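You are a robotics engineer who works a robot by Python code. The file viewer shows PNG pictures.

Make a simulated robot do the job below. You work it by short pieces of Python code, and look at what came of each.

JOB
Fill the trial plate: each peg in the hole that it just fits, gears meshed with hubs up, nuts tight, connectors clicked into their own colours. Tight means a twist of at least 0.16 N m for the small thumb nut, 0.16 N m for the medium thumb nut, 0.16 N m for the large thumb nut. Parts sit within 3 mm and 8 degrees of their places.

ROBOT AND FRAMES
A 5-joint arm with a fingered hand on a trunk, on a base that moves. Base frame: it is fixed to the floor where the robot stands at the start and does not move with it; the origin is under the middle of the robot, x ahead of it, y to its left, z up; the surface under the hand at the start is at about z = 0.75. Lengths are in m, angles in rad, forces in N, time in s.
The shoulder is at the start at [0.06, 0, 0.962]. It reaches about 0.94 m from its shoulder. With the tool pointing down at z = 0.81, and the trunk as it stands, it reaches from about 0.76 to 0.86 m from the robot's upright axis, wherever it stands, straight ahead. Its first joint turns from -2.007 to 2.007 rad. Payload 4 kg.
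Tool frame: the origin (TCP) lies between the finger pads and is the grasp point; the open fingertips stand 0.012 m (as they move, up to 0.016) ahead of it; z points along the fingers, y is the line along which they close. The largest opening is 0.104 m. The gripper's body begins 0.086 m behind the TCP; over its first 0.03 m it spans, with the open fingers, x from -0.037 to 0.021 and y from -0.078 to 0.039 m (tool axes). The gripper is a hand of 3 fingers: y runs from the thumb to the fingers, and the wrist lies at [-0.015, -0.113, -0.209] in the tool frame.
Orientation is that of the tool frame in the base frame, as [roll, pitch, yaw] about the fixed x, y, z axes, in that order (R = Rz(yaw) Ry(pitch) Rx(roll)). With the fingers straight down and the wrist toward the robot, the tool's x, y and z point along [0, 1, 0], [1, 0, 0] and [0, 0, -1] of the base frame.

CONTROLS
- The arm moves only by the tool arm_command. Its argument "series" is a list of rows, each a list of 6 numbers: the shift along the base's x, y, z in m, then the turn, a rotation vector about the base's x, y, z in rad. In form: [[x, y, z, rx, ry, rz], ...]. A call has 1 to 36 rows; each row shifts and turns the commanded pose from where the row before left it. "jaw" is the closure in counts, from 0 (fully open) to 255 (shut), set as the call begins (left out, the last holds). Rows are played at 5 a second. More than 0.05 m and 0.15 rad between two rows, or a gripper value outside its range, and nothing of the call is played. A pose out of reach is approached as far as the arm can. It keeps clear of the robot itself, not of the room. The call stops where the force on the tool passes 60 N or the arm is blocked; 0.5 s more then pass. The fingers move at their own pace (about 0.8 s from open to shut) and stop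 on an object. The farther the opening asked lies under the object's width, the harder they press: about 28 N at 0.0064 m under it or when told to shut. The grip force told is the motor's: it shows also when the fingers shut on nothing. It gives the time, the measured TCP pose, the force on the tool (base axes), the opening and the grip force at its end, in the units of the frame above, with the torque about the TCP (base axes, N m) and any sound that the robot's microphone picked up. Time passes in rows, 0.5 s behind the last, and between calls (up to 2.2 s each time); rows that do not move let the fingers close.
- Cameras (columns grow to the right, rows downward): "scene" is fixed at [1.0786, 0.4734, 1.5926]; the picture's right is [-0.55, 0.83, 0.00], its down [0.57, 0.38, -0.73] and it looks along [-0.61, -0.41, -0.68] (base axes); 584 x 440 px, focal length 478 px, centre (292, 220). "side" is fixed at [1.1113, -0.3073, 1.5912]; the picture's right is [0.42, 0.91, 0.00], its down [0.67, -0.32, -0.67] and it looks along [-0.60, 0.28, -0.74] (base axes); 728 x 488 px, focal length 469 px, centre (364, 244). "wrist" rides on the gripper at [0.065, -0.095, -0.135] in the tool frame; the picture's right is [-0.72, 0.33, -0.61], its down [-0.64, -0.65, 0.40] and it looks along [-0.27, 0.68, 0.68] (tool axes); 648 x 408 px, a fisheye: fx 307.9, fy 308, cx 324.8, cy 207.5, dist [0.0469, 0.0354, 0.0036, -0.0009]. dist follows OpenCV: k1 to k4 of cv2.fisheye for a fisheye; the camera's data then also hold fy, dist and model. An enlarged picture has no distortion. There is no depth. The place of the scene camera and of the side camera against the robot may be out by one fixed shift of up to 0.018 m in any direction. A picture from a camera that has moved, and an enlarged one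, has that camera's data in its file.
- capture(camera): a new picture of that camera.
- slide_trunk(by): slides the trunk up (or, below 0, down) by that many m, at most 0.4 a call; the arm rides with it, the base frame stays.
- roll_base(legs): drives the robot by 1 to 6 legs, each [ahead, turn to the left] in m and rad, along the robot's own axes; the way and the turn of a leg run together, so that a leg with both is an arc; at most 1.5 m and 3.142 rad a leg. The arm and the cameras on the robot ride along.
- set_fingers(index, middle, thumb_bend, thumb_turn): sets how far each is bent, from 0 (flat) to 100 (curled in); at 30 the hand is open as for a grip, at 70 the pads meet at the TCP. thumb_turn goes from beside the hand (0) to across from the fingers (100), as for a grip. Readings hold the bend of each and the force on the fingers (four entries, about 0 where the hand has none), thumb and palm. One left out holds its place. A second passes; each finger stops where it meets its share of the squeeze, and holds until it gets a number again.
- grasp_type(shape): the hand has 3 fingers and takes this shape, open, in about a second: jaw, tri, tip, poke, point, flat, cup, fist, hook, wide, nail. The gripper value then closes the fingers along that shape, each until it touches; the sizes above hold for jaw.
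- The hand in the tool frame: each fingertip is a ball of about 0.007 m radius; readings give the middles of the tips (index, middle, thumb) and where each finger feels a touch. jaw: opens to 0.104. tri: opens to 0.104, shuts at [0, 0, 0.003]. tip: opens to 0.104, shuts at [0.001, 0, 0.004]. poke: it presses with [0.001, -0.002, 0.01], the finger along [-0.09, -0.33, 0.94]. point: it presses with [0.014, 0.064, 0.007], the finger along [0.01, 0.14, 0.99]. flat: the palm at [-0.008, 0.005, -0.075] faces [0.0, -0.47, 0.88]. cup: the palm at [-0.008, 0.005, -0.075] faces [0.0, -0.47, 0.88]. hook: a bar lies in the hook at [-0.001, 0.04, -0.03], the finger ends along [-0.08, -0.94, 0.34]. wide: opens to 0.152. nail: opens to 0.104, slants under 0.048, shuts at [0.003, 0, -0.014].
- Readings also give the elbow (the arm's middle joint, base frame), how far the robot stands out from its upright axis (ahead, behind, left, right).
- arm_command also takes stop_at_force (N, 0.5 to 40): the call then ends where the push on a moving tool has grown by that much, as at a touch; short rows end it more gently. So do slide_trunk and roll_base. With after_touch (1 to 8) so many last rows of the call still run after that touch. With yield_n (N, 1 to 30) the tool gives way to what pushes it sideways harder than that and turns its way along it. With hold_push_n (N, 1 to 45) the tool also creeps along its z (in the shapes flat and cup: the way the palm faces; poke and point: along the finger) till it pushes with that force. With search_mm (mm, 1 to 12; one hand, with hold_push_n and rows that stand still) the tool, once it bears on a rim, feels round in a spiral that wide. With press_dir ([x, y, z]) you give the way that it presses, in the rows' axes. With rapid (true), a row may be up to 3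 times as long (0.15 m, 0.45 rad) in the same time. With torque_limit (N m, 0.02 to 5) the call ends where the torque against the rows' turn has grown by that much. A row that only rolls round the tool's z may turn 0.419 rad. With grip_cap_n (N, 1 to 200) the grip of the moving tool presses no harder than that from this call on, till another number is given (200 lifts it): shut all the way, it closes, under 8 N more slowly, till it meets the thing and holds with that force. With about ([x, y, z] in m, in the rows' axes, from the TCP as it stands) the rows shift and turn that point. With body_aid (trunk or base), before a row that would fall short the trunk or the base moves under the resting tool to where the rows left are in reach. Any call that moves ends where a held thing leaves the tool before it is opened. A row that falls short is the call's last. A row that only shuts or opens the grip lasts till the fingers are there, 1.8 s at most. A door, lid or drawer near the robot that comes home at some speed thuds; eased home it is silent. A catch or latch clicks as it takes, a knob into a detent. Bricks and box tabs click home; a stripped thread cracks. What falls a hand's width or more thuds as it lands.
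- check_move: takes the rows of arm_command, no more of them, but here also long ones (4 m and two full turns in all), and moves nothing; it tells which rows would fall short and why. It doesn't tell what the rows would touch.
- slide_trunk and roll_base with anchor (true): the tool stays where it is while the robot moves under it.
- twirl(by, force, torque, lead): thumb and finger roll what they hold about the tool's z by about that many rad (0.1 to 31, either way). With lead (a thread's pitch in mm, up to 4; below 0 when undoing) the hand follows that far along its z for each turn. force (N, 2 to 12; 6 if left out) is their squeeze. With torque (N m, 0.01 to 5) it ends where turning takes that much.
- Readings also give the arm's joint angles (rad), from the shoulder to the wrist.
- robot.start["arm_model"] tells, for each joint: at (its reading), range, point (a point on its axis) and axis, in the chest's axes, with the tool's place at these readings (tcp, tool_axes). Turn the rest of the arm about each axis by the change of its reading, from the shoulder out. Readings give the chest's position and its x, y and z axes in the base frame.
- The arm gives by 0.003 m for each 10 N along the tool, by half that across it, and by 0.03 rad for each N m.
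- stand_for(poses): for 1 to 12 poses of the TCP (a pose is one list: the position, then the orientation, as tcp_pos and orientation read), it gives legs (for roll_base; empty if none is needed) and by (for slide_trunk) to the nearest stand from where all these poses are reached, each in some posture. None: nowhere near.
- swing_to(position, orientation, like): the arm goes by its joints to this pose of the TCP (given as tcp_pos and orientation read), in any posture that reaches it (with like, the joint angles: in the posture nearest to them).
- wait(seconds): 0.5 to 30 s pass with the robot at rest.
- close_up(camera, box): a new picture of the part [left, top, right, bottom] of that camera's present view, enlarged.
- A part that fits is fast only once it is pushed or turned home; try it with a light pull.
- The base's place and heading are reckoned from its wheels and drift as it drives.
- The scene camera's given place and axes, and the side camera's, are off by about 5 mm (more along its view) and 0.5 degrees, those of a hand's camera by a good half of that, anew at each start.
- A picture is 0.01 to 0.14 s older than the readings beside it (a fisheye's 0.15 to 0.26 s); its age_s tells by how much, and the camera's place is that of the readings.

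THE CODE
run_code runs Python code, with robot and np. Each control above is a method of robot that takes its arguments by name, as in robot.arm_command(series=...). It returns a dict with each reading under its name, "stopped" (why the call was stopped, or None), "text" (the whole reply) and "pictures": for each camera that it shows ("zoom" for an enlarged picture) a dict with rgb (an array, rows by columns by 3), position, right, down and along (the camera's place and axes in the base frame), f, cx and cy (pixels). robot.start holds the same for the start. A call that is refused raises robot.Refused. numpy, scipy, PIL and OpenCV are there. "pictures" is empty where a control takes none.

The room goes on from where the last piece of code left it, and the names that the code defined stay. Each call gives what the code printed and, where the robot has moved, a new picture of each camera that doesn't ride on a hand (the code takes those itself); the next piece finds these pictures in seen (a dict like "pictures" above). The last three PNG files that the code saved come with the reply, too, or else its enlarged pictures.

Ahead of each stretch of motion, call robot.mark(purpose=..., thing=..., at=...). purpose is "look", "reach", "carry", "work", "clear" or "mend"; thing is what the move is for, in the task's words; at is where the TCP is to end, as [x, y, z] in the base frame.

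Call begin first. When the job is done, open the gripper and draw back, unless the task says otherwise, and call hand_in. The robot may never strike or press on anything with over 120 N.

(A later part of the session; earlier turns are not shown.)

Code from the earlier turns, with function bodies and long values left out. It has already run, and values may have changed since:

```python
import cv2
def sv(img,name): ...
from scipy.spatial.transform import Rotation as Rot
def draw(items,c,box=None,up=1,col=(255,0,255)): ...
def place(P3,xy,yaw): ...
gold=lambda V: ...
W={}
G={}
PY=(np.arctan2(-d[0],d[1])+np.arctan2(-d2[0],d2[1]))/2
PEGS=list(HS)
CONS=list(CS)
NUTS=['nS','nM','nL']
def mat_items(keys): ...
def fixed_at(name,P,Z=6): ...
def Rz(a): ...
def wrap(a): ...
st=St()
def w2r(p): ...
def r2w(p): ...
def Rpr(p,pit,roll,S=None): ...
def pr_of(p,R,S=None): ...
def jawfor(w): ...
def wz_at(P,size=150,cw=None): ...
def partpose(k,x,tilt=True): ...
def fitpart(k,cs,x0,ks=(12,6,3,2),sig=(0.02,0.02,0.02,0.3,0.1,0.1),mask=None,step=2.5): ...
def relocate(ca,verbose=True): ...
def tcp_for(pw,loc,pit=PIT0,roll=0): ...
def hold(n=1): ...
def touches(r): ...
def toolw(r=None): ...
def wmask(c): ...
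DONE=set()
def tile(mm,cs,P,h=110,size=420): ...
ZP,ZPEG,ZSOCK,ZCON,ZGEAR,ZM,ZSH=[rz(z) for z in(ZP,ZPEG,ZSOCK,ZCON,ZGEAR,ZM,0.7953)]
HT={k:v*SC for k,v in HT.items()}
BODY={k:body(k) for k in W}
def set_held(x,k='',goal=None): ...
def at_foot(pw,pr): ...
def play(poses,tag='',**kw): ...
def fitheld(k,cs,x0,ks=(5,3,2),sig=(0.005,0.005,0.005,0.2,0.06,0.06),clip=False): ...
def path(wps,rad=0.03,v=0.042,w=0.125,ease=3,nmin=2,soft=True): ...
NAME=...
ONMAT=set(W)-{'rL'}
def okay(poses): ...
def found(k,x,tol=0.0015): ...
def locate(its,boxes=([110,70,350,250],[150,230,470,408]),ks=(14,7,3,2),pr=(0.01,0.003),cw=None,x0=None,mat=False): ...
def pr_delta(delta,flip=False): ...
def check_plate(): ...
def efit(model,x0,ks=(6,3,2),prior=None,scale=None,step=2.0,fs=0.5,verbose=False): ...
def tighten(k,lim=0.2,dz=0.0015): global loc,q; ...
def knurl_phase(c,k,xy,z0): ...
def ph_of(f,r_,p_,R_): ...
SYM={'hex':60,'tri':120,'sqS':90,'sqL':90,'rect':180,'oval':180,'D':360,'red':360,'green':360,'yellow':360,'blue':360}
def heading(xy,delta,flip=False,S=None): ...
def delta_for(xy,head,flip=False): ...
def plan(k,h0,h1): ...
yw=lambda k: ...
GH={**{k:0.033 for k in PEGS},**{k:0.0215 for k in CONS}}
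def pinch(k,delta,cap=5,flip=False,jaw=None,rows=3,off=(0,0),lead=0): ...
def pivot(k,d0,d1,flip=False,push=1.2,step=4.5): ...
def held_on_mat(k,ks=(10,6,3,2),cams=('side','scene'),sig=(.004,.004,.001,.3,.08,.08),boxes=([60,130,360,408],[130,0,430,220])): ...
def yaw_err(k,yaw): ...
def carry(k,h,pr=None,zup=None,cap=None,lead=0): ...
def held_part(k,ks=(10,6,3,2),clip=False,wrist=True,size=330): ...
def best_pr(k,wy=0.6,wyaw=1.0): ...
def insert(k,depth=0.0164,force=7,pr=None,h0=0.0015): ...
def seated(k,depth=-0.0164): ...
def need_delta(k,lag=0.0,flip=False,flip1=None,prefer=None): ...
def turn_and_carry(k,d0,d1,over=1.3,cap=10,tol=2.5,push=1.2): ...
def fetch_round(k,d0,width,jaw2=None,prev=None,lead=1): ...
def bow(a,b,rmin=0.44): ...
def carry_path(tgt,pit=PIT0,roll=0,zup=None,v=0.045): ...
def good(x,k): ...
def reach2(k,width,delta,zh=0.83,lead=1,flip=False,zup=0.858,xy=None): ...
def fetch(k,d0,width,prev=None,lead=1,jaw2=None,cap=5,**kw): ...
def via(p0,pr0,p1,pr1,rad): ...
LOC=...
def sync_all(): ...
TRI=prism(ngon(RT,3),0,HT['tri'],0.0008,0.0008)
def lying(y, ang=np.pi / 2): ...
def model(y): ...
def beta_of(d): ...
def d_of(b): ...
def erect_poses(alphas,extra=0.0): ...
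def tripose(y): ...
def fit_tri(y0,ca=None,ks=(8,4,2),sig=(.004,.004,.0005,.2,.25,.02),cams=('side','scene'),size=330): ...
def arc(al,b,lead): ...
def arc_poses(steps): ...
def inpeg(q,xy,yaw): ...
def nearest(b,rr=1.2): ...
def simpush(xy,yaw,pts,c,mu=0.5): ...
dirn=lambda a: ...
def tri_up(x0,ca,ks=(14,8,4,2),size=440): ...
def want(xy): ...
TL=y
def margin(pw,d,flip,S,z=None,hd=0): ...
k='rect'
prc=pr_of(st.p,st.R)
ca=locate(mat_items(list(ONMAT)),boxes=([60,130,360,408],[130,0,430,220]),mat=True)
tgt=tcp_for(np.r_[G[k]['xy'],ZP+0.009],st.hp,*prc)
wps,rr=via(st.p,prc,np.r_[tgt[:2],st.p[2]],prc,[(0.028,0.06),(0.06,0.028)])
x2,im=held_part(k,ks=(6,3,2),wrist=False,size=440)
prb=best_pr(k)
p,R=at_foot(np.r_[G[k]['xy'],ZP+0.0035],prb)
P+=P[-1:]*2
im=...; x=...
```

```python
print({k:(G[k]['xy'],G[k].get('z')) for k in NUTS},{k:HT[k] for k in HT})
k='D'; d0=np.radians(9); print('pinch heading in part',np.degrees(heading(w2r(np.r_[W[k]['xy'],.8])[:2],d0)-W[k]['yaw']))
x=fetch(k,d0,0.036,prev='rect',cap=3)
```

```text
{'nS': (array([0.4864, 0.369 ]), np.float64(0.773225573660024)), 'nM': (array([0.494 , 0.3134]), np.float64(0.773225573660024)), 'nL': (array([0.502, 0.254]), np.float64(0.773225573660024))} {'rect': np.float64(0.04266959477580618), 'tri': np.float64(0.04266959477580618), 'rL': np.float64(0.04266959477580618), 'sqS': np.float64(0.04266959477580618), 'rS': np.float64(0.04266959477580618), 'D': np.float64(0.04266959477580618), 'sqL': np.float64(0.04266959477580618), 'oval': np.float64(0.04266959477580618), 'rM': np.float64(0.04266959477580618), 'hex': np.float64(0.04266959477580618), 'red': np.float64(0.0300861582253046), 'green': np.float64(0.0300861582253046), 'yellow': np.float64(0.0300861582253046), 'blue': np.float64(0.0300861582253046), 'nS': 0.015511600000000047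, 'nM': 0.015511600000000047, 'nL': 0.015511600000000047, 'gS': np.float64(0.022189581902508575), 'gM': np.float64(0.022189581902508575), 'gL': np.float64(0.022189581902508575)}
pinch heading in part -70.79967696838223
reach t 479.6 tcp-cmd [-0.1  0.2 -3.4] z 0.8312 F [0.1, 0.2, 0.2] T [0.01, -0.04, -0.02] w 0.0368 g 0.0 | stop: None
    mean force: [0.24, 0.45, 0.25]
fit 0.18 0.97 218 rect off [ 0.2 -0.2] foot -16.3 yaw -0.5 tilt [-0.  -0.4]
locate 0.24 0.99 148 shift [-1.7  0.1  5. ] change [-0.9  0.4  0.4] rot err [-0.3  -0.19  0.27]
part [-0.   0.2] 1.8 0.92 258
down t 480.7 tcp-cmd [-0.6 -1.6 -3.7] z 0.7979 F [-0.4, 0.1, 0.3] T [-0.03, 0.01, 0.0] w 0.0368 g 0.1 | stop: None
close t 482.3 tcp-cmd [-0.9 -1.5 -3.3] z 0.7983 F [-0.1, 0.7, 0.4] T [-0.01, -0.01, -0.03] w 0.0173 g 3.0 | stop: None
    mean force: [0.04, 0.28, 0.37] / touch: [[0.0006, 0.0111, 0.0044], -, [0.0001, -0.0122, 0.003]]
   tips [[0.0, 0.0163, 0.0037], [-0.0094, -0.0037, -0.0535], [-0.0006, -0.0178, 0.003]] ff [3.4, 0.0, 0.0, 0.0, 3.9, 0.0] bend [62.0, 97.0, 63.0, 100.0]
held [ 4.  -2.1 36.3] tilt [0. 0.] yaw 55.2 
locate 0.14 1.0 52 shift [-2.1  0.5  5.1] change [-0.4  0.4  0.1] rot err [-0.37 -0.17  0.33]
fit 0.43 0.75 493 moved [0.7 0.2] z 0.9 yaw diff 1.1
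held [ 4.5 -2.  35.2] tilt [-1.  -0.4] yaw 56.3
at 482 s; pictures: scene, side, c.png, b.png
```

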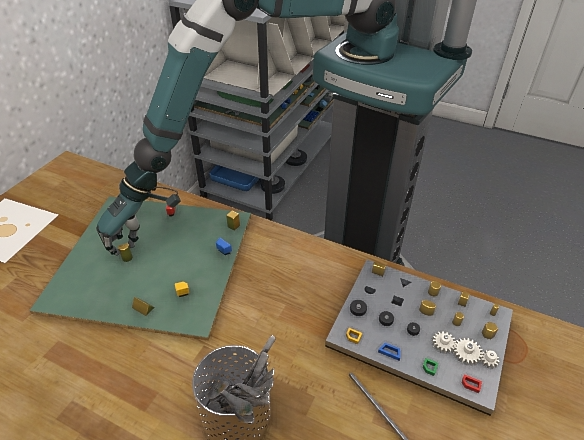

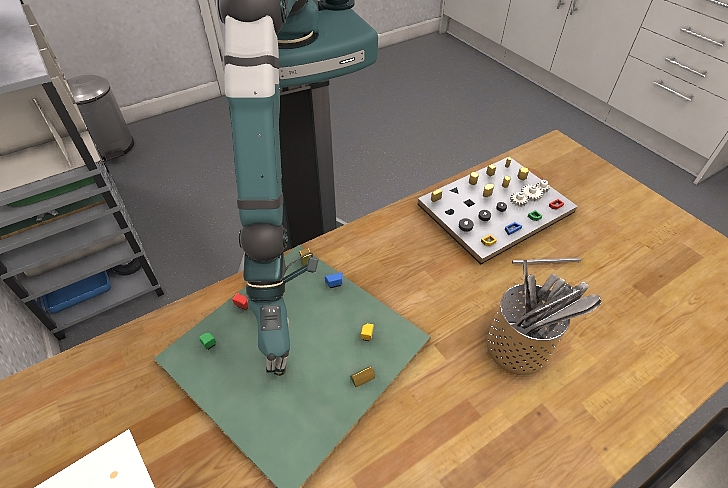

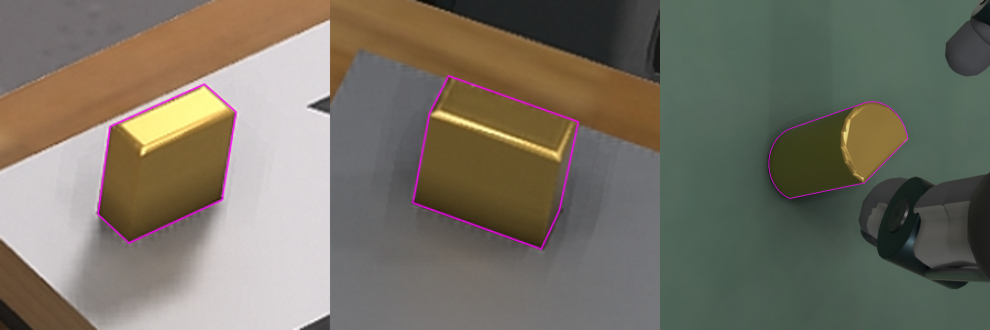

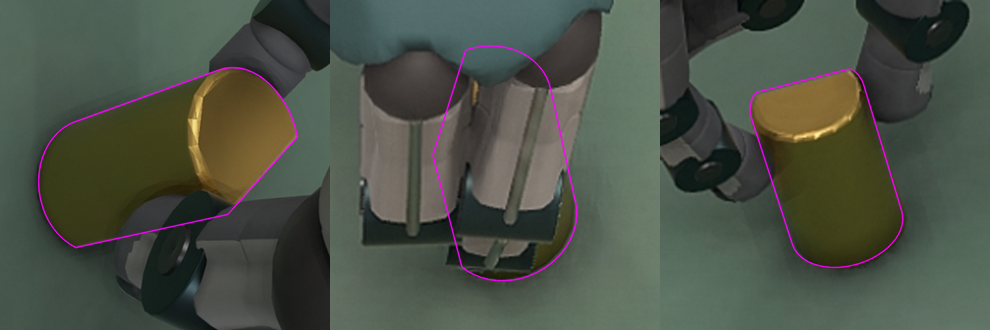

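```python
BX=([40,100,360,408],[130,0,470,220],[300,200,640,408])
def on_mat(k,ks=(14,8,4,2),sig=(.004,.004,.001,.3,.1,.1),size=440,x0=None,wrist=True):
    x0=np.r_[W[k]['xy'],ZM,W[k]['yaw'],0,0] if x0 is None else x0; mid=x0[:3]+[0,0,HT[k]*0.55]
    cs=[fixed_at(n,mid) for n in('side','scene')]
    if wrist:
        p_,R_=tripose(TL); its=mat_items(list(ONMAT))+([(TRI@R_.T+p_,True,gold)] if 'tri' not in DONE and k!='tri' else [])
        ca=locate(its,boxes=BX,mat=True); relocate(ca); cs=[wz_at(mid,125,ca)]+cs; st.ca=ca
    x,i,mm=fitheld(k,cs,x0,ks=ks,sig=sig); st.fit=i
    print('moved',((x[:2]-x0[:2])*1000).round(1),'z',round((x[2]-ZM)*1000,1),'yaw diff',round(np.degrees(x[3]-x0[3]),1)); set_held(x)
    h=np.arctan2(st.R[1,1],st.R[0,1])-st.th; print('   lean about pinch, across',np.degrees([x[4]*np.cos(h)+x[5]*np.sin(h),-x[4]*np.sin(h)+x[5]*np.cos(h)]).round(1),'part x from pinch',round(np.degrees(wrap(x[3]-h)),1))
    return x,tile(mm,cs,mid,h=120,size=size)
W[k]['xy']=np.array([0.6617,-0.2655]); W[k]['yaw']=np.radians(56)
d1=np.radians(-38)
r=pivot(k,d0,d1,push=1.3)
x,im=on_mat(k,x0=np.r_[W[k]['xy'],ZM,W[k]['yaw']+0.1,0,0]); sv(im,'a.png')
```

```text
pivot t 485.4 tcp-cmd [-0.9 -1.7 -4.1] z 0.7968 F [-0.5, 0.2, 1.0] T [-0.03, 0.01, 0.01] w 0.0172 g 3.0 | stop: None
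    touch: [[-0.0004, 0.011, 0.005], -, [0.0006, -0.0134, 0.0028]]
   tips [[0.0, 0.0163, 0.0037], [-0.0094, -0.0037, -0.0535], [0.0004, -0.0198, 0.0034]] ff [3.7, 0.0, 0.0, 0.0, 3.6, 0.1] bend [62.0, 97.0, 63.0, 100.0]
hand turned -49.8
held [-19.4  -2.7  30. ] tilt [0. 0.] yaw 6.2 
locate 0.15 0.97 315 shift [-0.4  1.4  5.1] change [1.7 0.9 0. ] rot err [-0.5   0.25  0.39]
fit 0.27 0.88 536 moved [7.  0.8] z 0.9 yaw diff -6.0
held [-11.8  -0.6  34.4] tilt [  4.1 -12.1] yaw 5.9 
   lean about pinch, across [12.7 -1.3] part x from pinch 71.3
at 485 s; pictures: scene, side, a.png
```

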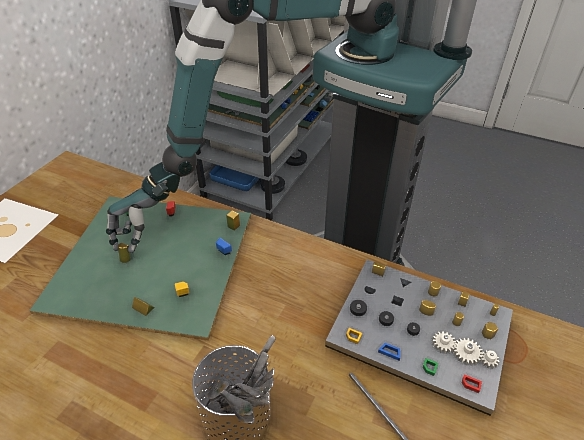

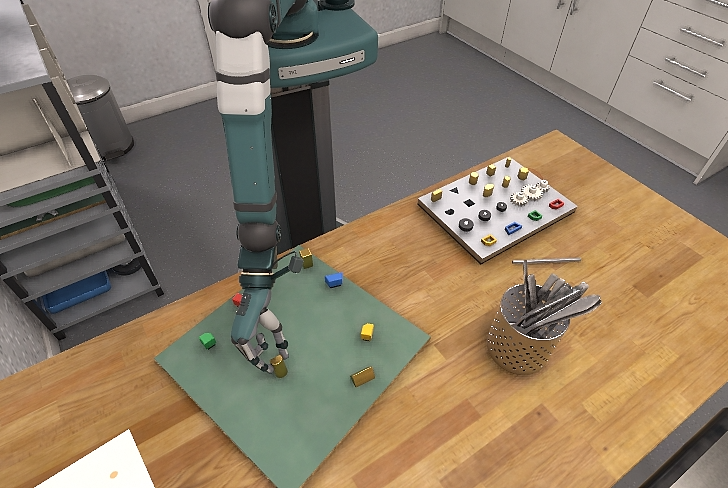

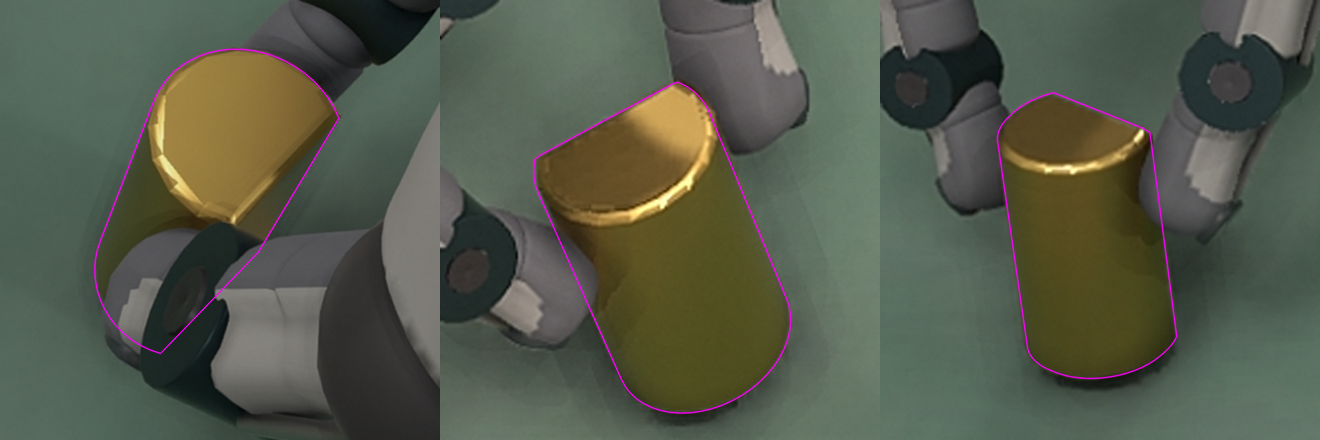

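```python
def right_up(k,x,push=1.5,gain=1.0):
    p_,R_=partpose(k,x); pw,Rw=toolw(); d=-(R_[:,2]*((pw+Rw@LOC-p_)@R_[:,2]))*gain; d[2]=0; prn=pr_of(st.p,st.R); p0=st.p.copy()
    n=max(2,int(np.ceil(np.linalg.norm(d)/0.0025))); P=[(p0+Rz(st.th)@d*(i+1)/n,) for i in range(n)]; P=[(p[0],Rpr(p[0],*prn)) for p in P]; P+=P[-1:]*2
    robot.mark(purpose='work',thing=NAME[k],at=list(P[-1][0]))
    r=play(P,'right',**(dict(hold_push_n=push,press_dir=[0,0,-1]) if push else {})); touches(r); return r
r=right_up(k,x,push=1.5)
x,im=on_mat(k,x0=np.r_[x[:2],ZM,x[3],x[4]*0.3,x[5]*0.3]); sv(im,'a.png')
```

```text
right t 486.8 tcp-cmd [-0.9 -0.7 -4.8] z 0.7961 F [-0.5, 0.9, 1.4] T [-0.01, -0.01, 0.02] w 0.0172 g 3.5 | stop: None
    mean force: [-0.34, -0.39, 1.05] / touch: [[-0.0001, 0.0112, 0.0042], -, [0.0014, -0.0128, 0.003]]
   tips [[0.0, 0.0163, 0.0037], [-0.0094, -0.0037, -0.0535], [0.0004, -0.0198, 0.0034]] ff [3.5, 0.0, 0.0, 0.0, 3.8, 0.0] bend [62.0, 97.0, 63.0, 100.0]
locate 0.15 0.97 314 shift [-0.5  1.6  5.9] change [-0.1  0.2  0.7] rot err [-0.74 -0.19  0.34]
fit 0.29 0.93 507 moved [0.1 0.1] z -0.3 yaw diff -0.7
held [-17.9  -1.6  30.5] tilt [0.3 0.2] yaw 5.2 
   lean about pinch, across [-0.   0.4] part x from pinch 70.1
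at 487 s; pictures: scene, side, a.png
```

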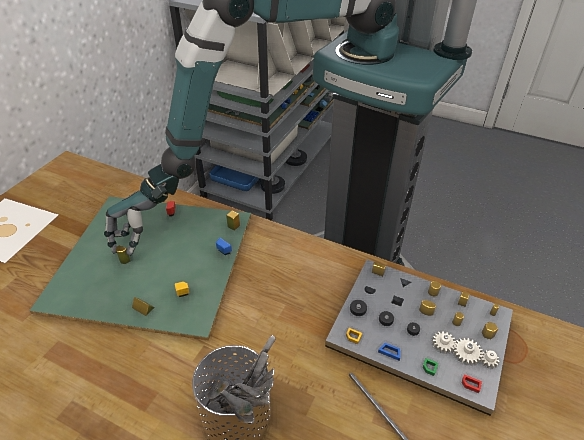

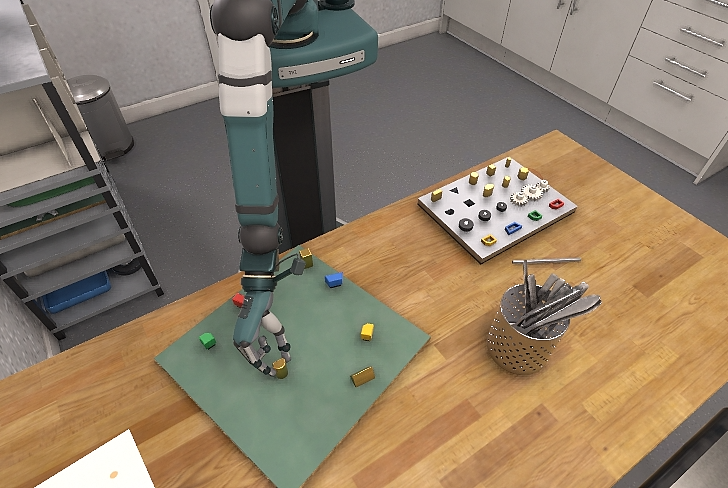

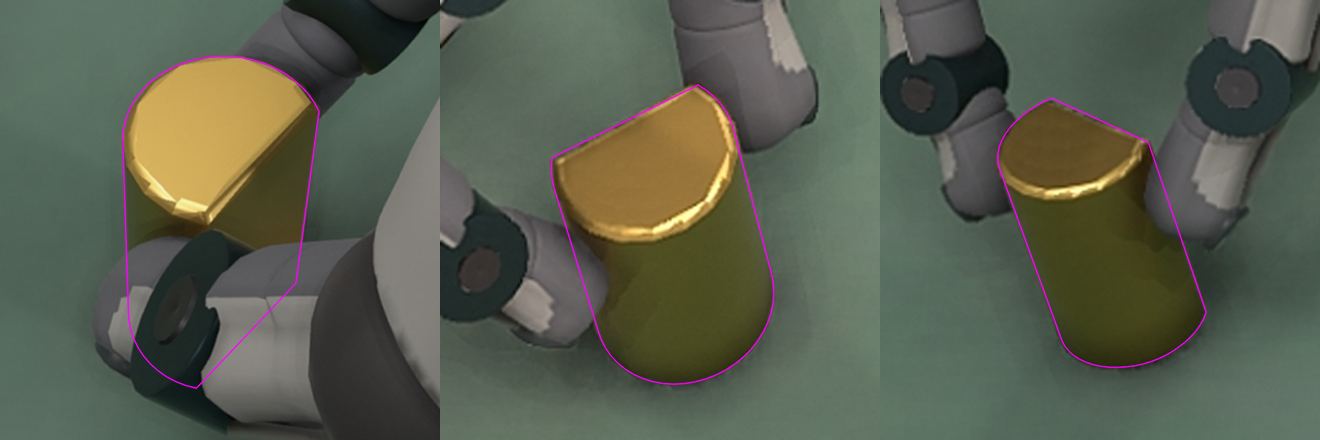

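```python
def regrip(k,d0,d1,width,off=(0,0),lead=1,gh=None):
    q0=r2w(st.p+st.R@LOC); q1=np.r_[W[k]['xy']+off,ZM+(gh or GH[k])]; c=np.r_[W[k]['xy'],q1[2]]
    ds=np.linspace(d0,d1,200); rl=np.array([pr_delta(d)[1] for d in ds]); Rs=[Rpr(st.p,*pr_delta(d)) for d in ds]
    u=np.r_[0,np.cumsum([Rot.from_matrix(b@a.T).magnitude() for a,b in zip(Rs[:-1],Rs[1:])])]; n=int(np.ceil(u[-1]/0.135))+2
    sp=np.minimum(1,np.minimum(np.arange(n)+0.6,n-np.arange(n)-0.4)/2); P=hold(lead)
    for f in np.cumsum(sp)/sp.sum():
        pr=pr_delta(np.interp(f*u[-1],u,ds)); q=c+(q0-c)*max(0,1-3*f)+(q1-c)*max(0,3*f-2); p=tcp_for(q,LOC,*pr); P.append((p,Rpr(p,*pr)))
    P+=P[-1:]*2
    if not okay(P): raise RuntimeError('path')
    robot.mark(purpose='reach',thing=NAME[k],at=list(P[-1][0]))
    r=play(P,'regrip',jaw=jawfor(width)); touches(r); return r
def close_on(k,d,off=(0,0),cap=5,flip=False,gh=None,tol=0.0007):
    pr=pr_delta(d,flip); tgt=tcp_for(np.r_[W[k]['xy']+off,ZM+(gh or GH[k])],LOC,*pr); e=tgt-st.p; print('   correction',(e*1000).round(1))
    robot.mark(purpose='reach',thing=NAME[k],at=list(tgt))
    if np.linalg.norm(e)>tol: play([(tgt,Rpr(tgt,*pr))]*1,'centre')
    r=play(hold(3),'close',jaw=255,grip_cap_n=cap); touches(r); set_held(np.r_[W[k]['xy'],ZM,W[k]['yaw'],0,0]); ONMAT.discard(k); return r
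W[k]['xy']=x[:2].copy(); W[k]['yaw']=x[3]
d2=delta_for(W[k]['xy'],W[k]['yaw']); print(np.degrees(d2)); offD=0.00295*dirn(np.degrees(W[k]['yaw']))
r=regrip(k,d1,d2,0.036,off=offD)
x,im=on_mat(k); sv(im,'a.png')
if st.fit['inl']>0.75 and np.abs(np.degrees(x[4:])).max()<2 and np.linalg.norm(x[:2]-W[k]['xy'])<0.003 and abs(np.degrees(x[3]-W[k]['yaw']))<4:
    W[k]['xy']=x[:2].copy(); W[k]['yaw']=x[3]
    r=close_on(k,d2,off=offD,cap=4); x,im=on_mat(k); sv(im,'b.png'); W[k]['xy']=x[:2].copy(); W[k]['yaw']=x[3]
    d3=need_delta(k,prefer=np.radians(-27)); print(np.degrees(d3))
```

```text
27.907027269793364
regrip t 491.2 tcp-cmd [ 0.1 -1.2 -6.8] z 0.7954 F [0.1, -0.3, -0.2] T [-0.02, 0.02, 0.01] w 0.0339 g 0.1 | stop: None
    mean force: [-0.05, 0.25, 0.01]
   tips [[0.0004, 0.0257, 0.0047], [-0.0085, -0.0034, -0.047], [-0.0001, -0.0257, 0.0027]] ff [0.1, 0.0, 0.1, 0.0, 0.1, 0.0] bend [55.0, 93.0, 57.0, 100.0]
locate 0.2 0.91 249 shift [ 0.  -0.5  7.1] change [ 0.5 -2.   1.2] rot err [-0.44  0.1   0.41]
fit 0.31 0.89 503 moved [-0.2 -0.1] z -0.4 yaw diff 1.5
held [11.  -4.9 33.8] tilt [0.2 0.5] yaw 6.7 
   lean about pinch, across [0.3 0.5] part x from pinch 1.2
   correction [ 0.4 -2.1  1.2]
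centre t 491.8 tcp-cmd [ 0.9 -1.  -5.6] z 0.7978 F [0.3, 0.7, 1.2] T [0.0, -0.02, 0.02] w 0.0339 g 0.1 | stop: None
close t 493.4 tcp-cmd [ 1.  -1.2 -5.7] z 0.7977 F [0.3, -0.6, -0.4] T [0.02, -0.03, 0.02] w 0.0118 g 4.3 | stop: None
    mean force: [0.22, -0.01, 0.17] / touch: [[0.0014, 0.0079, 0.0042], -, [-0.0002, -0.0104, 0.0027]]
   tips [[0.001, 0.0121, 0.004], [-0.0087, -0.0033, -0.0533], [-0.0004, -0.0174, 0.0028]] ff [4.3, 0.1, 0.0, 0.0, 4.1, 0.0] bend [65.0, 97.0, 64.0, 100.0]
held [13.3 -5.  33.8] tilt [0. 0.] yaw 6.7 
locate 0.17 0.92 246 shift [-0.4 -0.2  7.4] change [-0.4  0.3  0.3] rot err [-0.43  0.13  0.39]
fit 0.39 0.91 443 moved [-0.2 -0.1] z -0.3 yaw diff 1.6
held [13.5 -5.6 33.6] tilt [-0.8  0.9] yaw 8.3 
   lean about pinch, across [-0.7  1. ] part x from pinch 3.0
-24.461352626458687
at 493 s; pictures: scene, side, a.png, b.png
```

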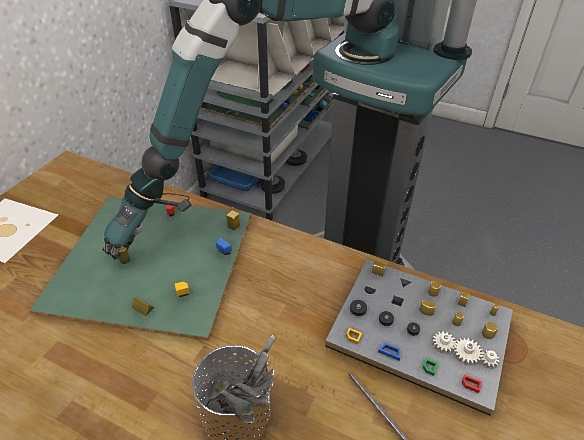

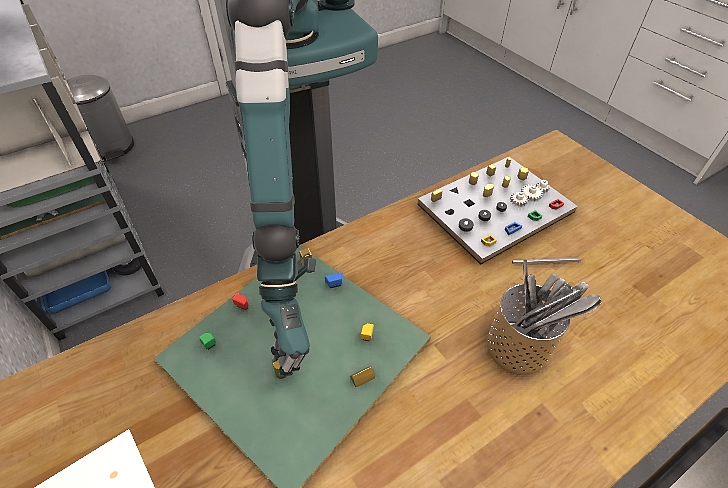

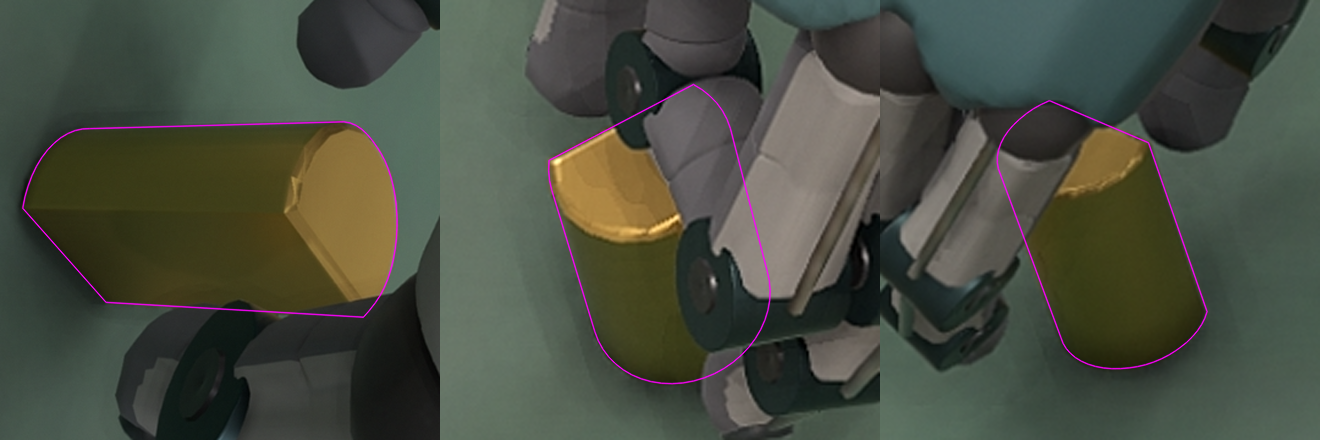

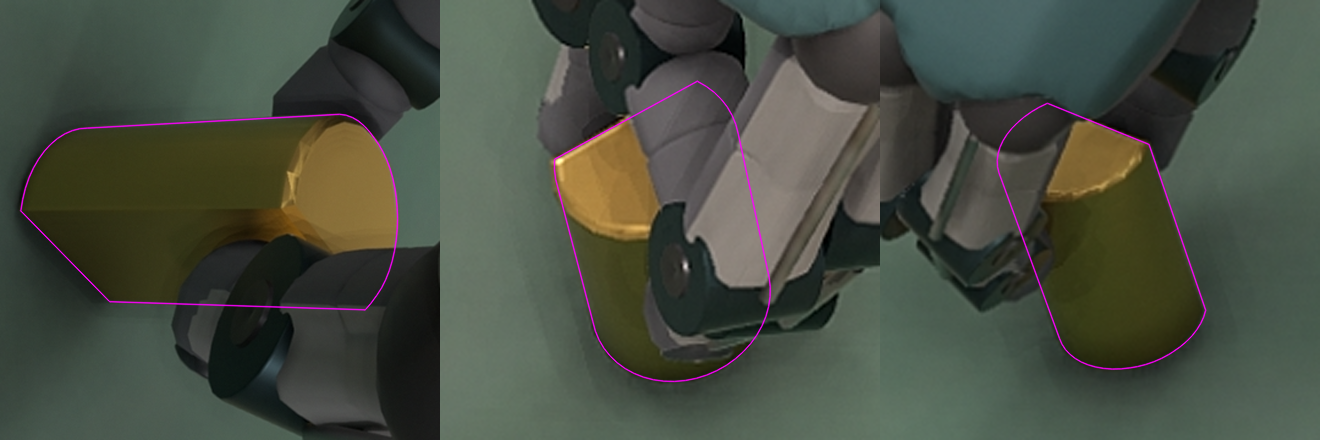

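```python
def to_come(k,pr=None):
    p,R=at_foot(np.r_[G[k]['xy'],ZP],pr or pr_of(st.p,st.R)); Q=Rz(-st.th)@R@st.hR; e=yaw_err(k,np.arctan2(Q[1,0],Q[0,0])); print('yaw error to come',round(e,1)); return e
d3o=d3-np.radians(2.0)
r=pivot(k,d2,d3o,push=1.8)
x,im=on_mat(k); sv(im,'a.png'); W[k]['xy']=x[:2].copy(); W[k]['yaw']=x[3]; e=to_come(k)
```

```text
pivot t 496.9 tcp-cmd [-0.1 -0.6 -9.7] z 0.7937 F [0.3, 0.3, 2.3] T [-0.01, 0.0, 0.01] w 0.0117 g 3.5 | stop: None
    touch: [[0.0002, 0.0072, 0.0048], -, [0.0014, -0.01, 0.0033]]
   tips [[0.0009, 0.0115, 0.0051], [-0.0092, -0.0022, -0.0556], [0.0027, -0.0157, 0.0035]] ff [4.4, 0.1, 0.0, 0.0, 4.3, 0.1] bend [64.0, 98.0, 64.0, 100.0]
hand turned -58.2
held [-14.8  -4.2  32.7] tilt [0. 0.] yaw -49.9 
locate 0.14 0.96 247 shift [-1.2  1.   9.5] change [-0.9  1.2  2.1] rot err [-0.6  -0.17  0.52]
fit 0.3 0.91 522 moved [4.7 3. ] z 0.1 yaw diff 4.6
held [-8.7 -5.2 32.8] tilt [ 0.7 -0.1] yaw -45.3 
   lean about pinch, across [0.5 0.5] part x from pinch 7.6
yaw error to come 1.9
at 497 s; pictures: scene, side, a.png
```

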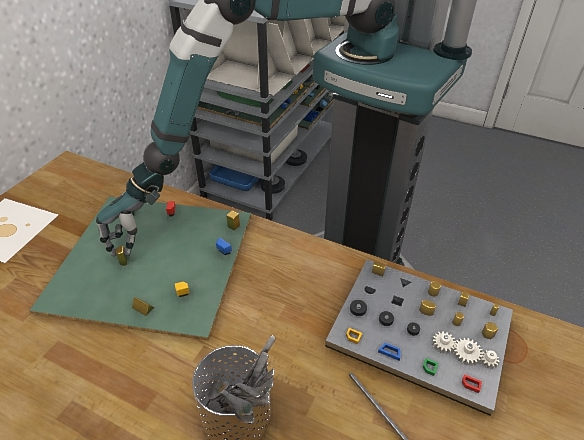

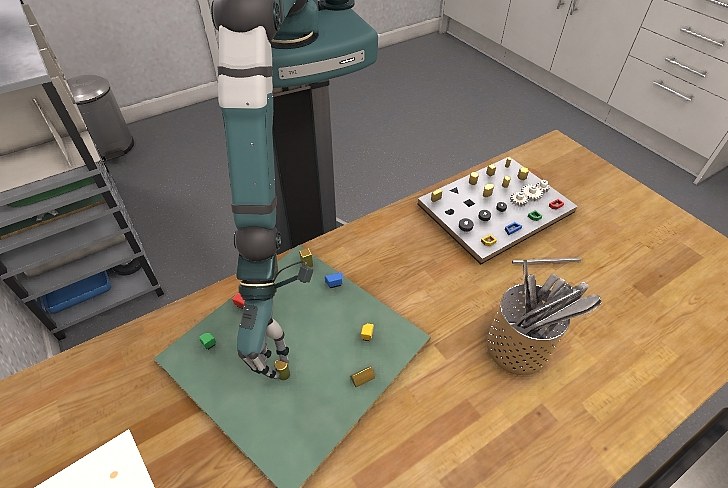

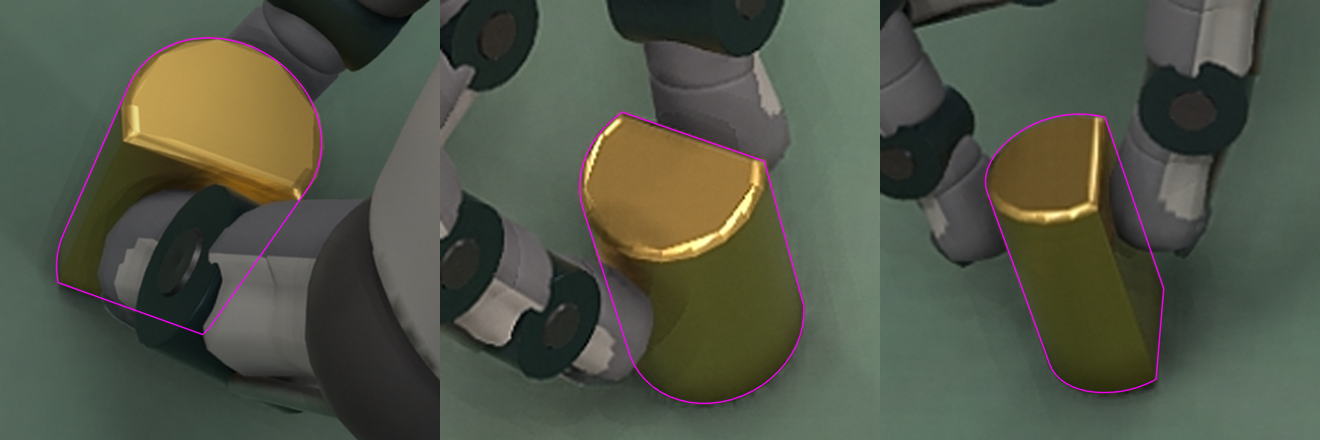

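```python
def carry2(k,h,cap=10,pr=None,still=2):
    pr=pr or pr_of(st.p,st.R); tgt=tcp_for(np.r_[G[k]['xy'],ZP+h],st.hp,*pr)
    zup=max(w2r([0,0,ZPEG+0.028])[2]+(-st.R@st.hp)[2],tgt[2]+0.025)
    P=hold(1)+carry_path(tgt,*pr,zup=zup); P=P+P[-1:]*still
    if not okay(P): return None
    robot.mark(purpose='carry',thing=NAME[k],at=list(tgt-[0,0,h]))
    r=play(P,'carry',jaw=255,grip_cap_n=cap); touches(r); return r
if carry2(k,0.006):
    x,im=held_part(k,size=440); sv(im,'a.png'); print(good(x,k))
```

```text
carry t 501.2 tcp-cmd [ 0.1 -1.2 -8.8] z 0.8141 F [0.3, 0.5, -0.7] T [0.01, -0.01, -0.02] w 0.0102 g 10.1 | stop: None
    mean force: [-0.08, -0.34, -1.44] / touch: [[0.0003, 0.0074, 0.0045], -, [0.002, -0.0092, 0.0032]]
   tips [[0.0005, 0.0112, 0.0042], [-0.0077, -0.0025, -0.0575], [0.0016, -0.0156, 0.0029]] ff [10.2, 0.0, 0.0, 0.1, 9.9, 0.1] bend [65.0, 100.0, 64.0, 100.0]
locate 0.39 0.86 1396 shift [-0.3  0.7  9.4] change [ 0.9 -0.3 -0.1] rot err [-0.45 -0.27  0.21]
fit 0.27 0.96 434 held [-8.6 -6.  33.7] tilt [0.6 2.1] yaw 8.5 ('off', array([-1.7,  0.7]), 'h', np.float64(5.4))
yaw error 0.7
True
at 501 s; pictures: scene, side, a.png
```

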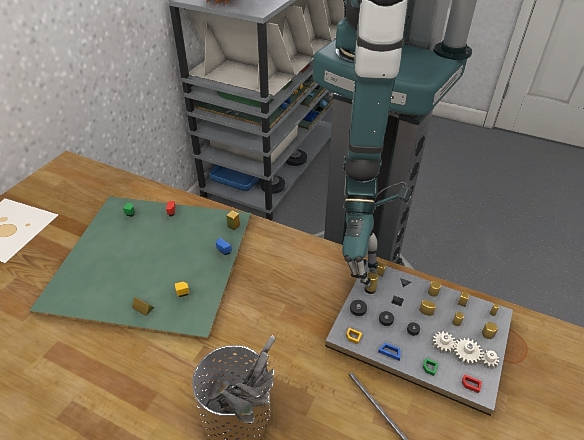

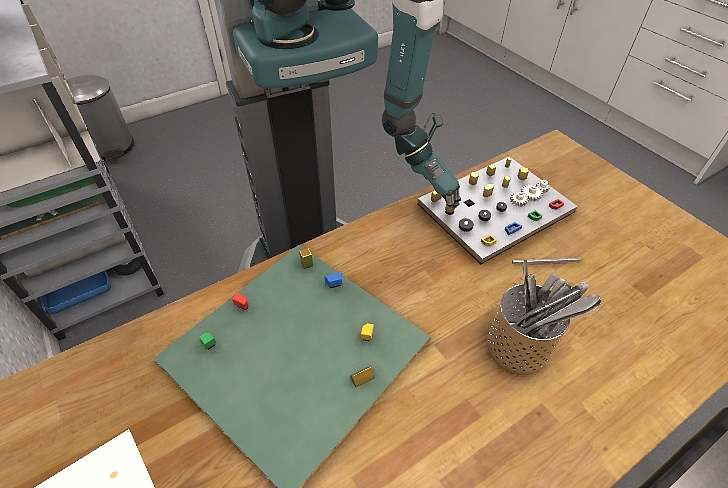

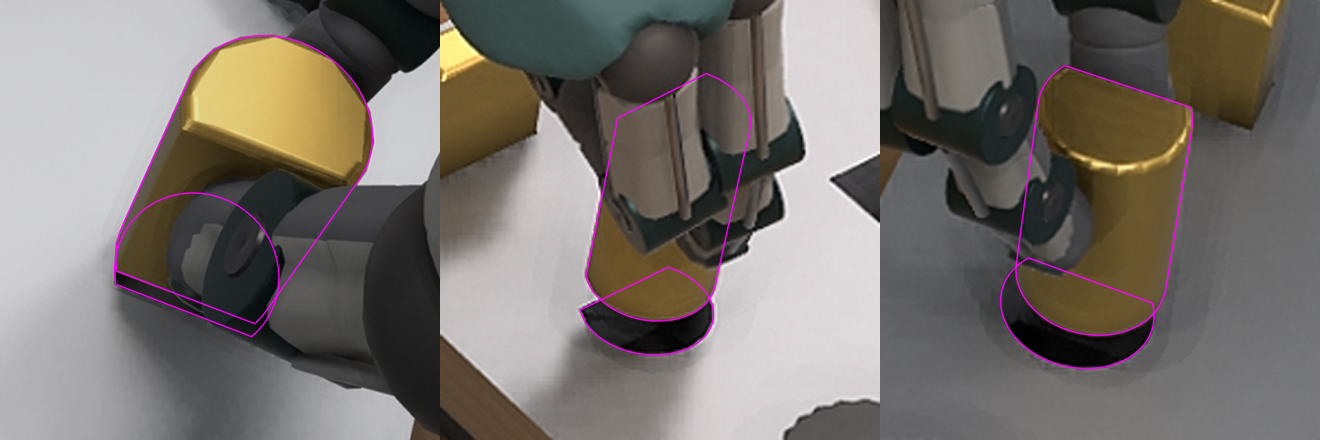

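```python
ft=insert(k,h0=0.002)
x,im=held_part(k,ks=(6,3,2),clip=True,wrist=False,size=440); sv(im,'b.png')
```

```text
left: lean about pinch, across, yaw [1.6 0.3 0.5]
insert t 504.2 tcp-cmd [ 0.3 -0.9 -8.5] z 0.7917 F [-0.8, -0.9, 1.6] T [-0.02, 0.03, -0.02] w 0.0101 g 10.0 | stop: None
    touch: [[0.0004, 0.0071, 0.0035], -, [0.0015, -0.0106, 0.0034]]
   tips [[0.0005, 0.0112, 0.0042], [-0.0077, -0.0025, -0.0575], [0.0016, -0.0156, 0.0029]] ff [9.9, 0.0, 0.0, 0.0, 10.0, 0.0] bend [65.0, 100.0, 64.0, 100.0]
   foot at -17.4
fit 0.14 0.98 120 held [-9.  -5.6 32.6] tilt [ 0.4 -0. ] yaw 9.3 ('off', array([0.3, 0.2]), 'h', np.float64(-16.6))
yaw error 1.4
at 504 s; pictures: scene, side, b.png
```

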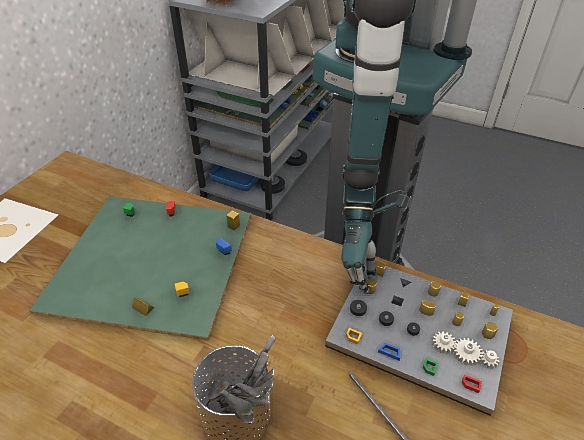

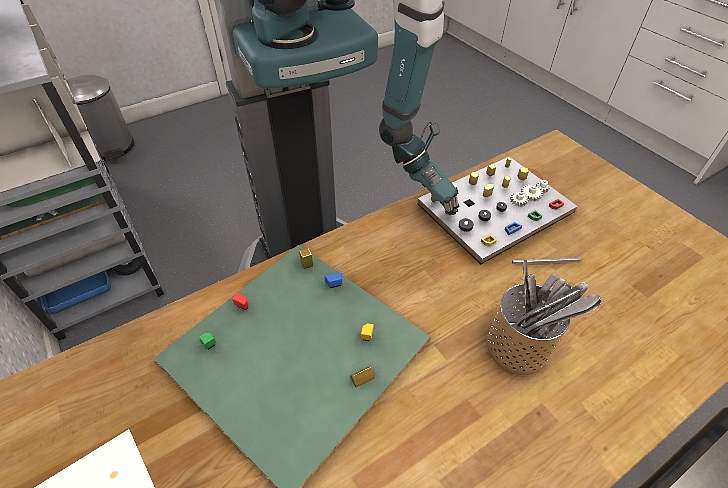

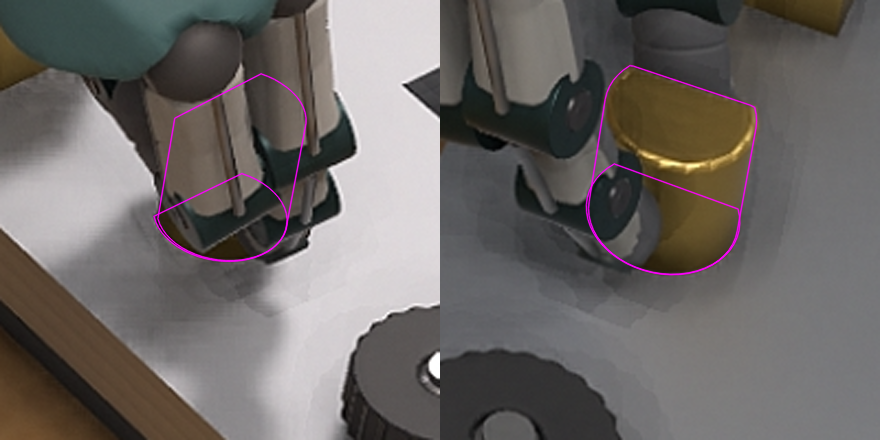

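```python
rows=[]
for k in CONS:
    ims=[]
    for n in('side','scene'):
        P=np.r_[W[k]['xy'],ZM+0.015]; c=fixed_at(n,P); mm=[(c,Q,h,None) for Q,h,wv in mat_items([k])]
        ims.append(tile(mm,[c],P,h=110,size=300))
    for n in('side','scene'):
        P=np.r_[G[k]['xy'],ZSOCK]; c=fixed_at(n,P); Q=place(BODY[k][0][0],G[k]['xy'],PY); Q=Q[Q[:,2]<Q[:,2].min()+1e-4]; Q[:,2]=ZSOCK
        ims.append(tile([(c,Q,False,None)],[c],P,h=110,size=300))
    rows.append(np.hstack(ims))
sv(np.vstack(rows),'a.png')
for k in CONS:
    print(k,[(np.round(P[:len(P)//2,:2]*1000,1).tolist(),round(P[:,2].min()*1000,1),round(P[:,2].max()*1000,1)) for P,h,wv in BODY[k]], SYM[k])
```

```text
red [([[9.0, 14.9], [-9.0, 14.9], [-9.0, -14.9], [2.1, -14.9], [9.0, -8.0], [9.0, 14.9], [-9.0, 14.9]], np.float64(10.3), np.float64(30.1))] 360
green [([[11.0, 11.0], [-11.0, 11.0], [-11.0, -11.0], [3.1, -11.0], [11.0, -3.1], [11.0, 11.0], [-11.0, 11.0]], np.float64(10.3), np.float64(30.1))] 360
yellow [([[9.9, 13.0], [-9.9, 13.0], [-9.9, -13.0], [2.2, -13.0], [9.9, -5.2], [9.9, 13.0], [-9.9, 13.0]], np.float64(10.3), np.float64(30.1))] 360
blue [([[9.0, 20.1], [-9.0, 14.1], [-9.0, -14.1], [9.0, -20.1], [9.0, 20.1], [-9.0, 14.1]], np.float64(10.3), np.float64(30.1))] 360
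at 504 s; pictures: a.png
```

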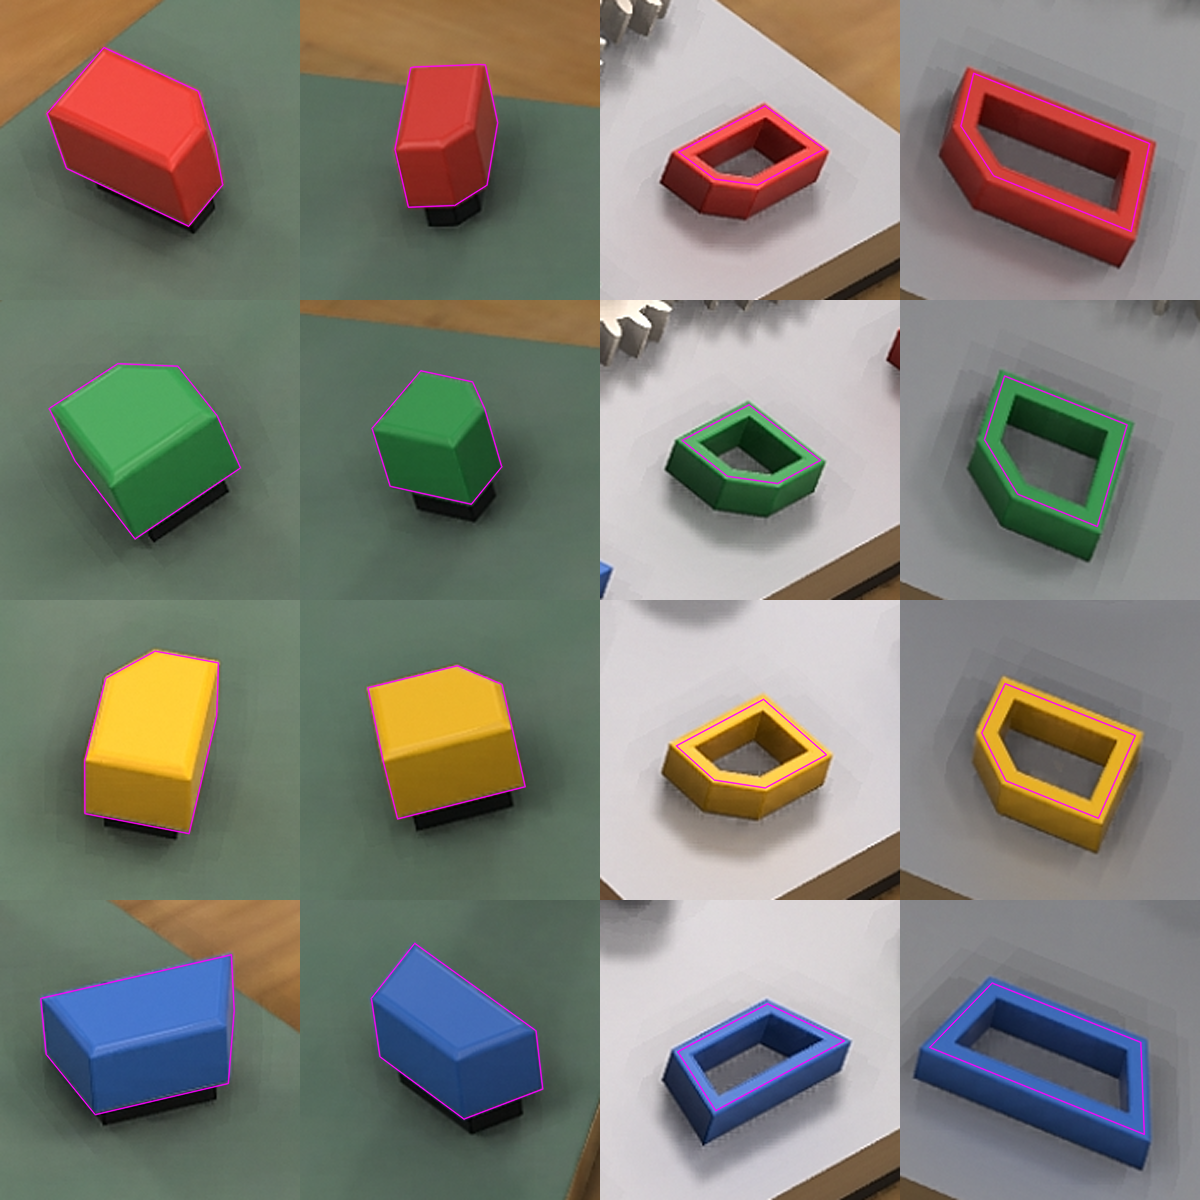

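```python
def mat_marks(skip=None):
    p_,R_=tripose(TL); return mat_items([q for q in ONMAT if q!=skip])+([(TRI@R_.T+p_,True,gold)] if TRI_LIES else [])
TRI_LIES=True
def on_mat(k,ks=(14,8,4,2),sig=(.004,.004,.001,.3,.1,.1),size=440,x0=None,wrist=True):
    x0=np.r_[W[k]['xy'],ZM,W[k]['yaw'],0,0] if x0 is None else x0; mid=x0[:3]+[0,0,HT[k]*0.55]
    cs=[fixed_at(n,mid) for n in('side','scene')]
    if wrist:
        ca=locate(mat_marks(k),boxes=BX,mat=True); relocate(ca); cs=[wz_at(mid,125,ca)]+cs; st.ca=ca
    x,i,mm=fitheld(k,cs,x0,ks=ks,sig=sig); st.fit=i
    print('moved',((x[:2]-x0[:2])*1000).round(1),'z',round((x[2]-ZM)*1000,1),'yaw diff',round(np.degrees(x[3]-x0[3]),1)); set_held(x)
    h=np.arctan2(st.R[1,1],st.R[0,1])-st.th; st.lean=np.degrees([x[4]*np.cos(h)+x[5]*np.sin(h),-x[4]*np.sin(h)+x[5]*np.cos(h)])
    p_,R_=partpose(k,x); pw,Rw=toolw(); v=R_.T@(pw+Rw@LOC-p_)
    print('   lean about pinch, across',st.lean.round(1),'part x from pinch',round(np.degrees(wrap(x[3]-h)),1),'pinch in part',(v*1000).round(1))
    return x,tile(mm,cs,mid,h=120,size=size)
def hover_look(k):
    ca=locate(mat_marks(),boxes=BX,mat=True); relocate(ca)
    c=wz_at(np.r_[W[k]['xy'],ZM+HT[k]/2],110,ca)
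    x,i,mm=fitpart(k,[c],np.r_[W[k]['xy'],ZM,W[k]['yaw'],0,0],ks=(8,4,2),sig=(.01,.01,1e-4,.2,1e-3,1e-3),mask=wmask); st.pinl=i['inl']*(i['n']>60)
    print('part',((x[:2]-W[k]['xy'])*1000).round(1),round(np.degrees(x[3]-W[k]['yaw']),1),round(i['inl'],2),i['n'])
    return cv2.resize(draw(mm,c),(330,330),interpolation=cv2.INTER_AREA),x
def seated_con(k):
    g=G[k]['xy']; cs=[fixed_at(n,np.r_[g,ZP+0.015]) for n in('side','scene')]
    x,i,mm=fitheld(k,cs,np.r_[g,ZP,PY,0,0],ks=(6,3,2))
    print(k,'off',((x[:2]-g)*1000).round(1),'foot',round((x[2]-ZP)*1000,1),'yaw',round(np.degrees(wrap(x[3]-PY)),1),'tilt',np.degrees(x[4:]).round(1))
    G[k]['z']=x[2]; DONE.add(k); return tile(mm,cs,np.r_[g,ZP+0.015],size=300)
def fetch2(k,d0,w1,w2,prev=None,off=(0,0),cap=3,flip=False,zh=0.825):
    reach2(k,w1,d0,lead=1,flip=flip,zh=zh,xy=W[k]['xy']+off); ims=[]
    if prev: ims.append(cv2.resize(seated(prev) if prev in PEGS else seated_con(prev),(660,330)))
    b,x=hover_look(k); ims.append(b); sv(np.hstack(ims),'c.png')
    if not found(k,x): return None
    if not pinch(k,d0,jaw=None if w2==w1 else jawfor(w2),cap=cap,flip=flip,off=off): return None
    x,im=on_mat(k); sv(im,'b.png'); W[k]['xy']=x[:2].copy(); W[k]['yaw']=x[3]; return x
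k='yellow'; d0=delta_for(W[k]['xy'],W[k]['yaw']+np.pi/2); print(np.degrees(d0))
offY=-0.0015*dirn(np.degrees(W[k]['yaw']))
x=fetch2(k,d0,0.026,0.036,prev='D',off=offY,cap=3)
```

```text
-26.36256378921406
reach t 508.4 tcp-cmd [ 0.3  0.1 -7.8] z 0.8266 F [0.7, -0.2, 0.6] T [-0.01, 0.01, 0.01] w 0.0272 g 0.1 | stop: None
    mean force: [0.04, 0.07, -0.29]
fit 0.18 1.0 257 D off [0.2 0.1] foot -16.4 yaw 2.0 tilt [-0. -0.]
locate 0.27 1.0 174 shift [-1.5  1.3  9.9] change [-1.2  0.6  0.5] rot err [-0.49 -0.23  0.42]
part [ 0.3 -0. ] 0.1 0.98 117
down t 509.5 tcp-cmd [ 0.6 -1.  -8.6] z 0.7861 F [-0.4, 0.5, -0.9] T [-0.02, -0.02, -0.01] w 0.0354 g 0.1 | stop: None
close t 510.9 tcp-cmd [-0.4 -1.1 -8.6] z 0.7861 F [0.0, 0.9, 1.6] T [0.01, -0.03, 0.0] w 0.0176 g 3.5 | stop: None
    mean force: [0.02, -0.18, 0.22] / touch: [[-0.0002, 0.013, 0.004], -, [0.0005, -0.0127, 0.0048]]
   tips [[-0.0002, 0.0179, 0.0053], [-0.0087, -0.0037, -0.0512], [0.0001, -0.0192, 0.0044]] ff [3.9, 0.0, 0.1, 0.0, 4.0, 0.0] bend [60.0, 96.0, 63.0, 100.0]
held [-9.3 -2.1 22.9] tilt [0. 0.] yaw 232.6 
locate 0.17 1.0 233 shift [-1.7  1.2  9.3] change [-0.2 -0.1 -0.6] rot err [-0.64 -0.48  0.39]
fit 0.24 0.94 478 moved [ 0.4 -0.3] z 0.6 yaw diff -0.1
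held [-9.5 -1.7 22.8] tilt [1.4 2.5] yaw 232.5 
   lean about pinch, across [-0.5  2.8] part x from pinch -90.0 pinch in part [-1.5 -1.5 21.5]
at 511 s; pictures: scene, side, c.png, b.png
```

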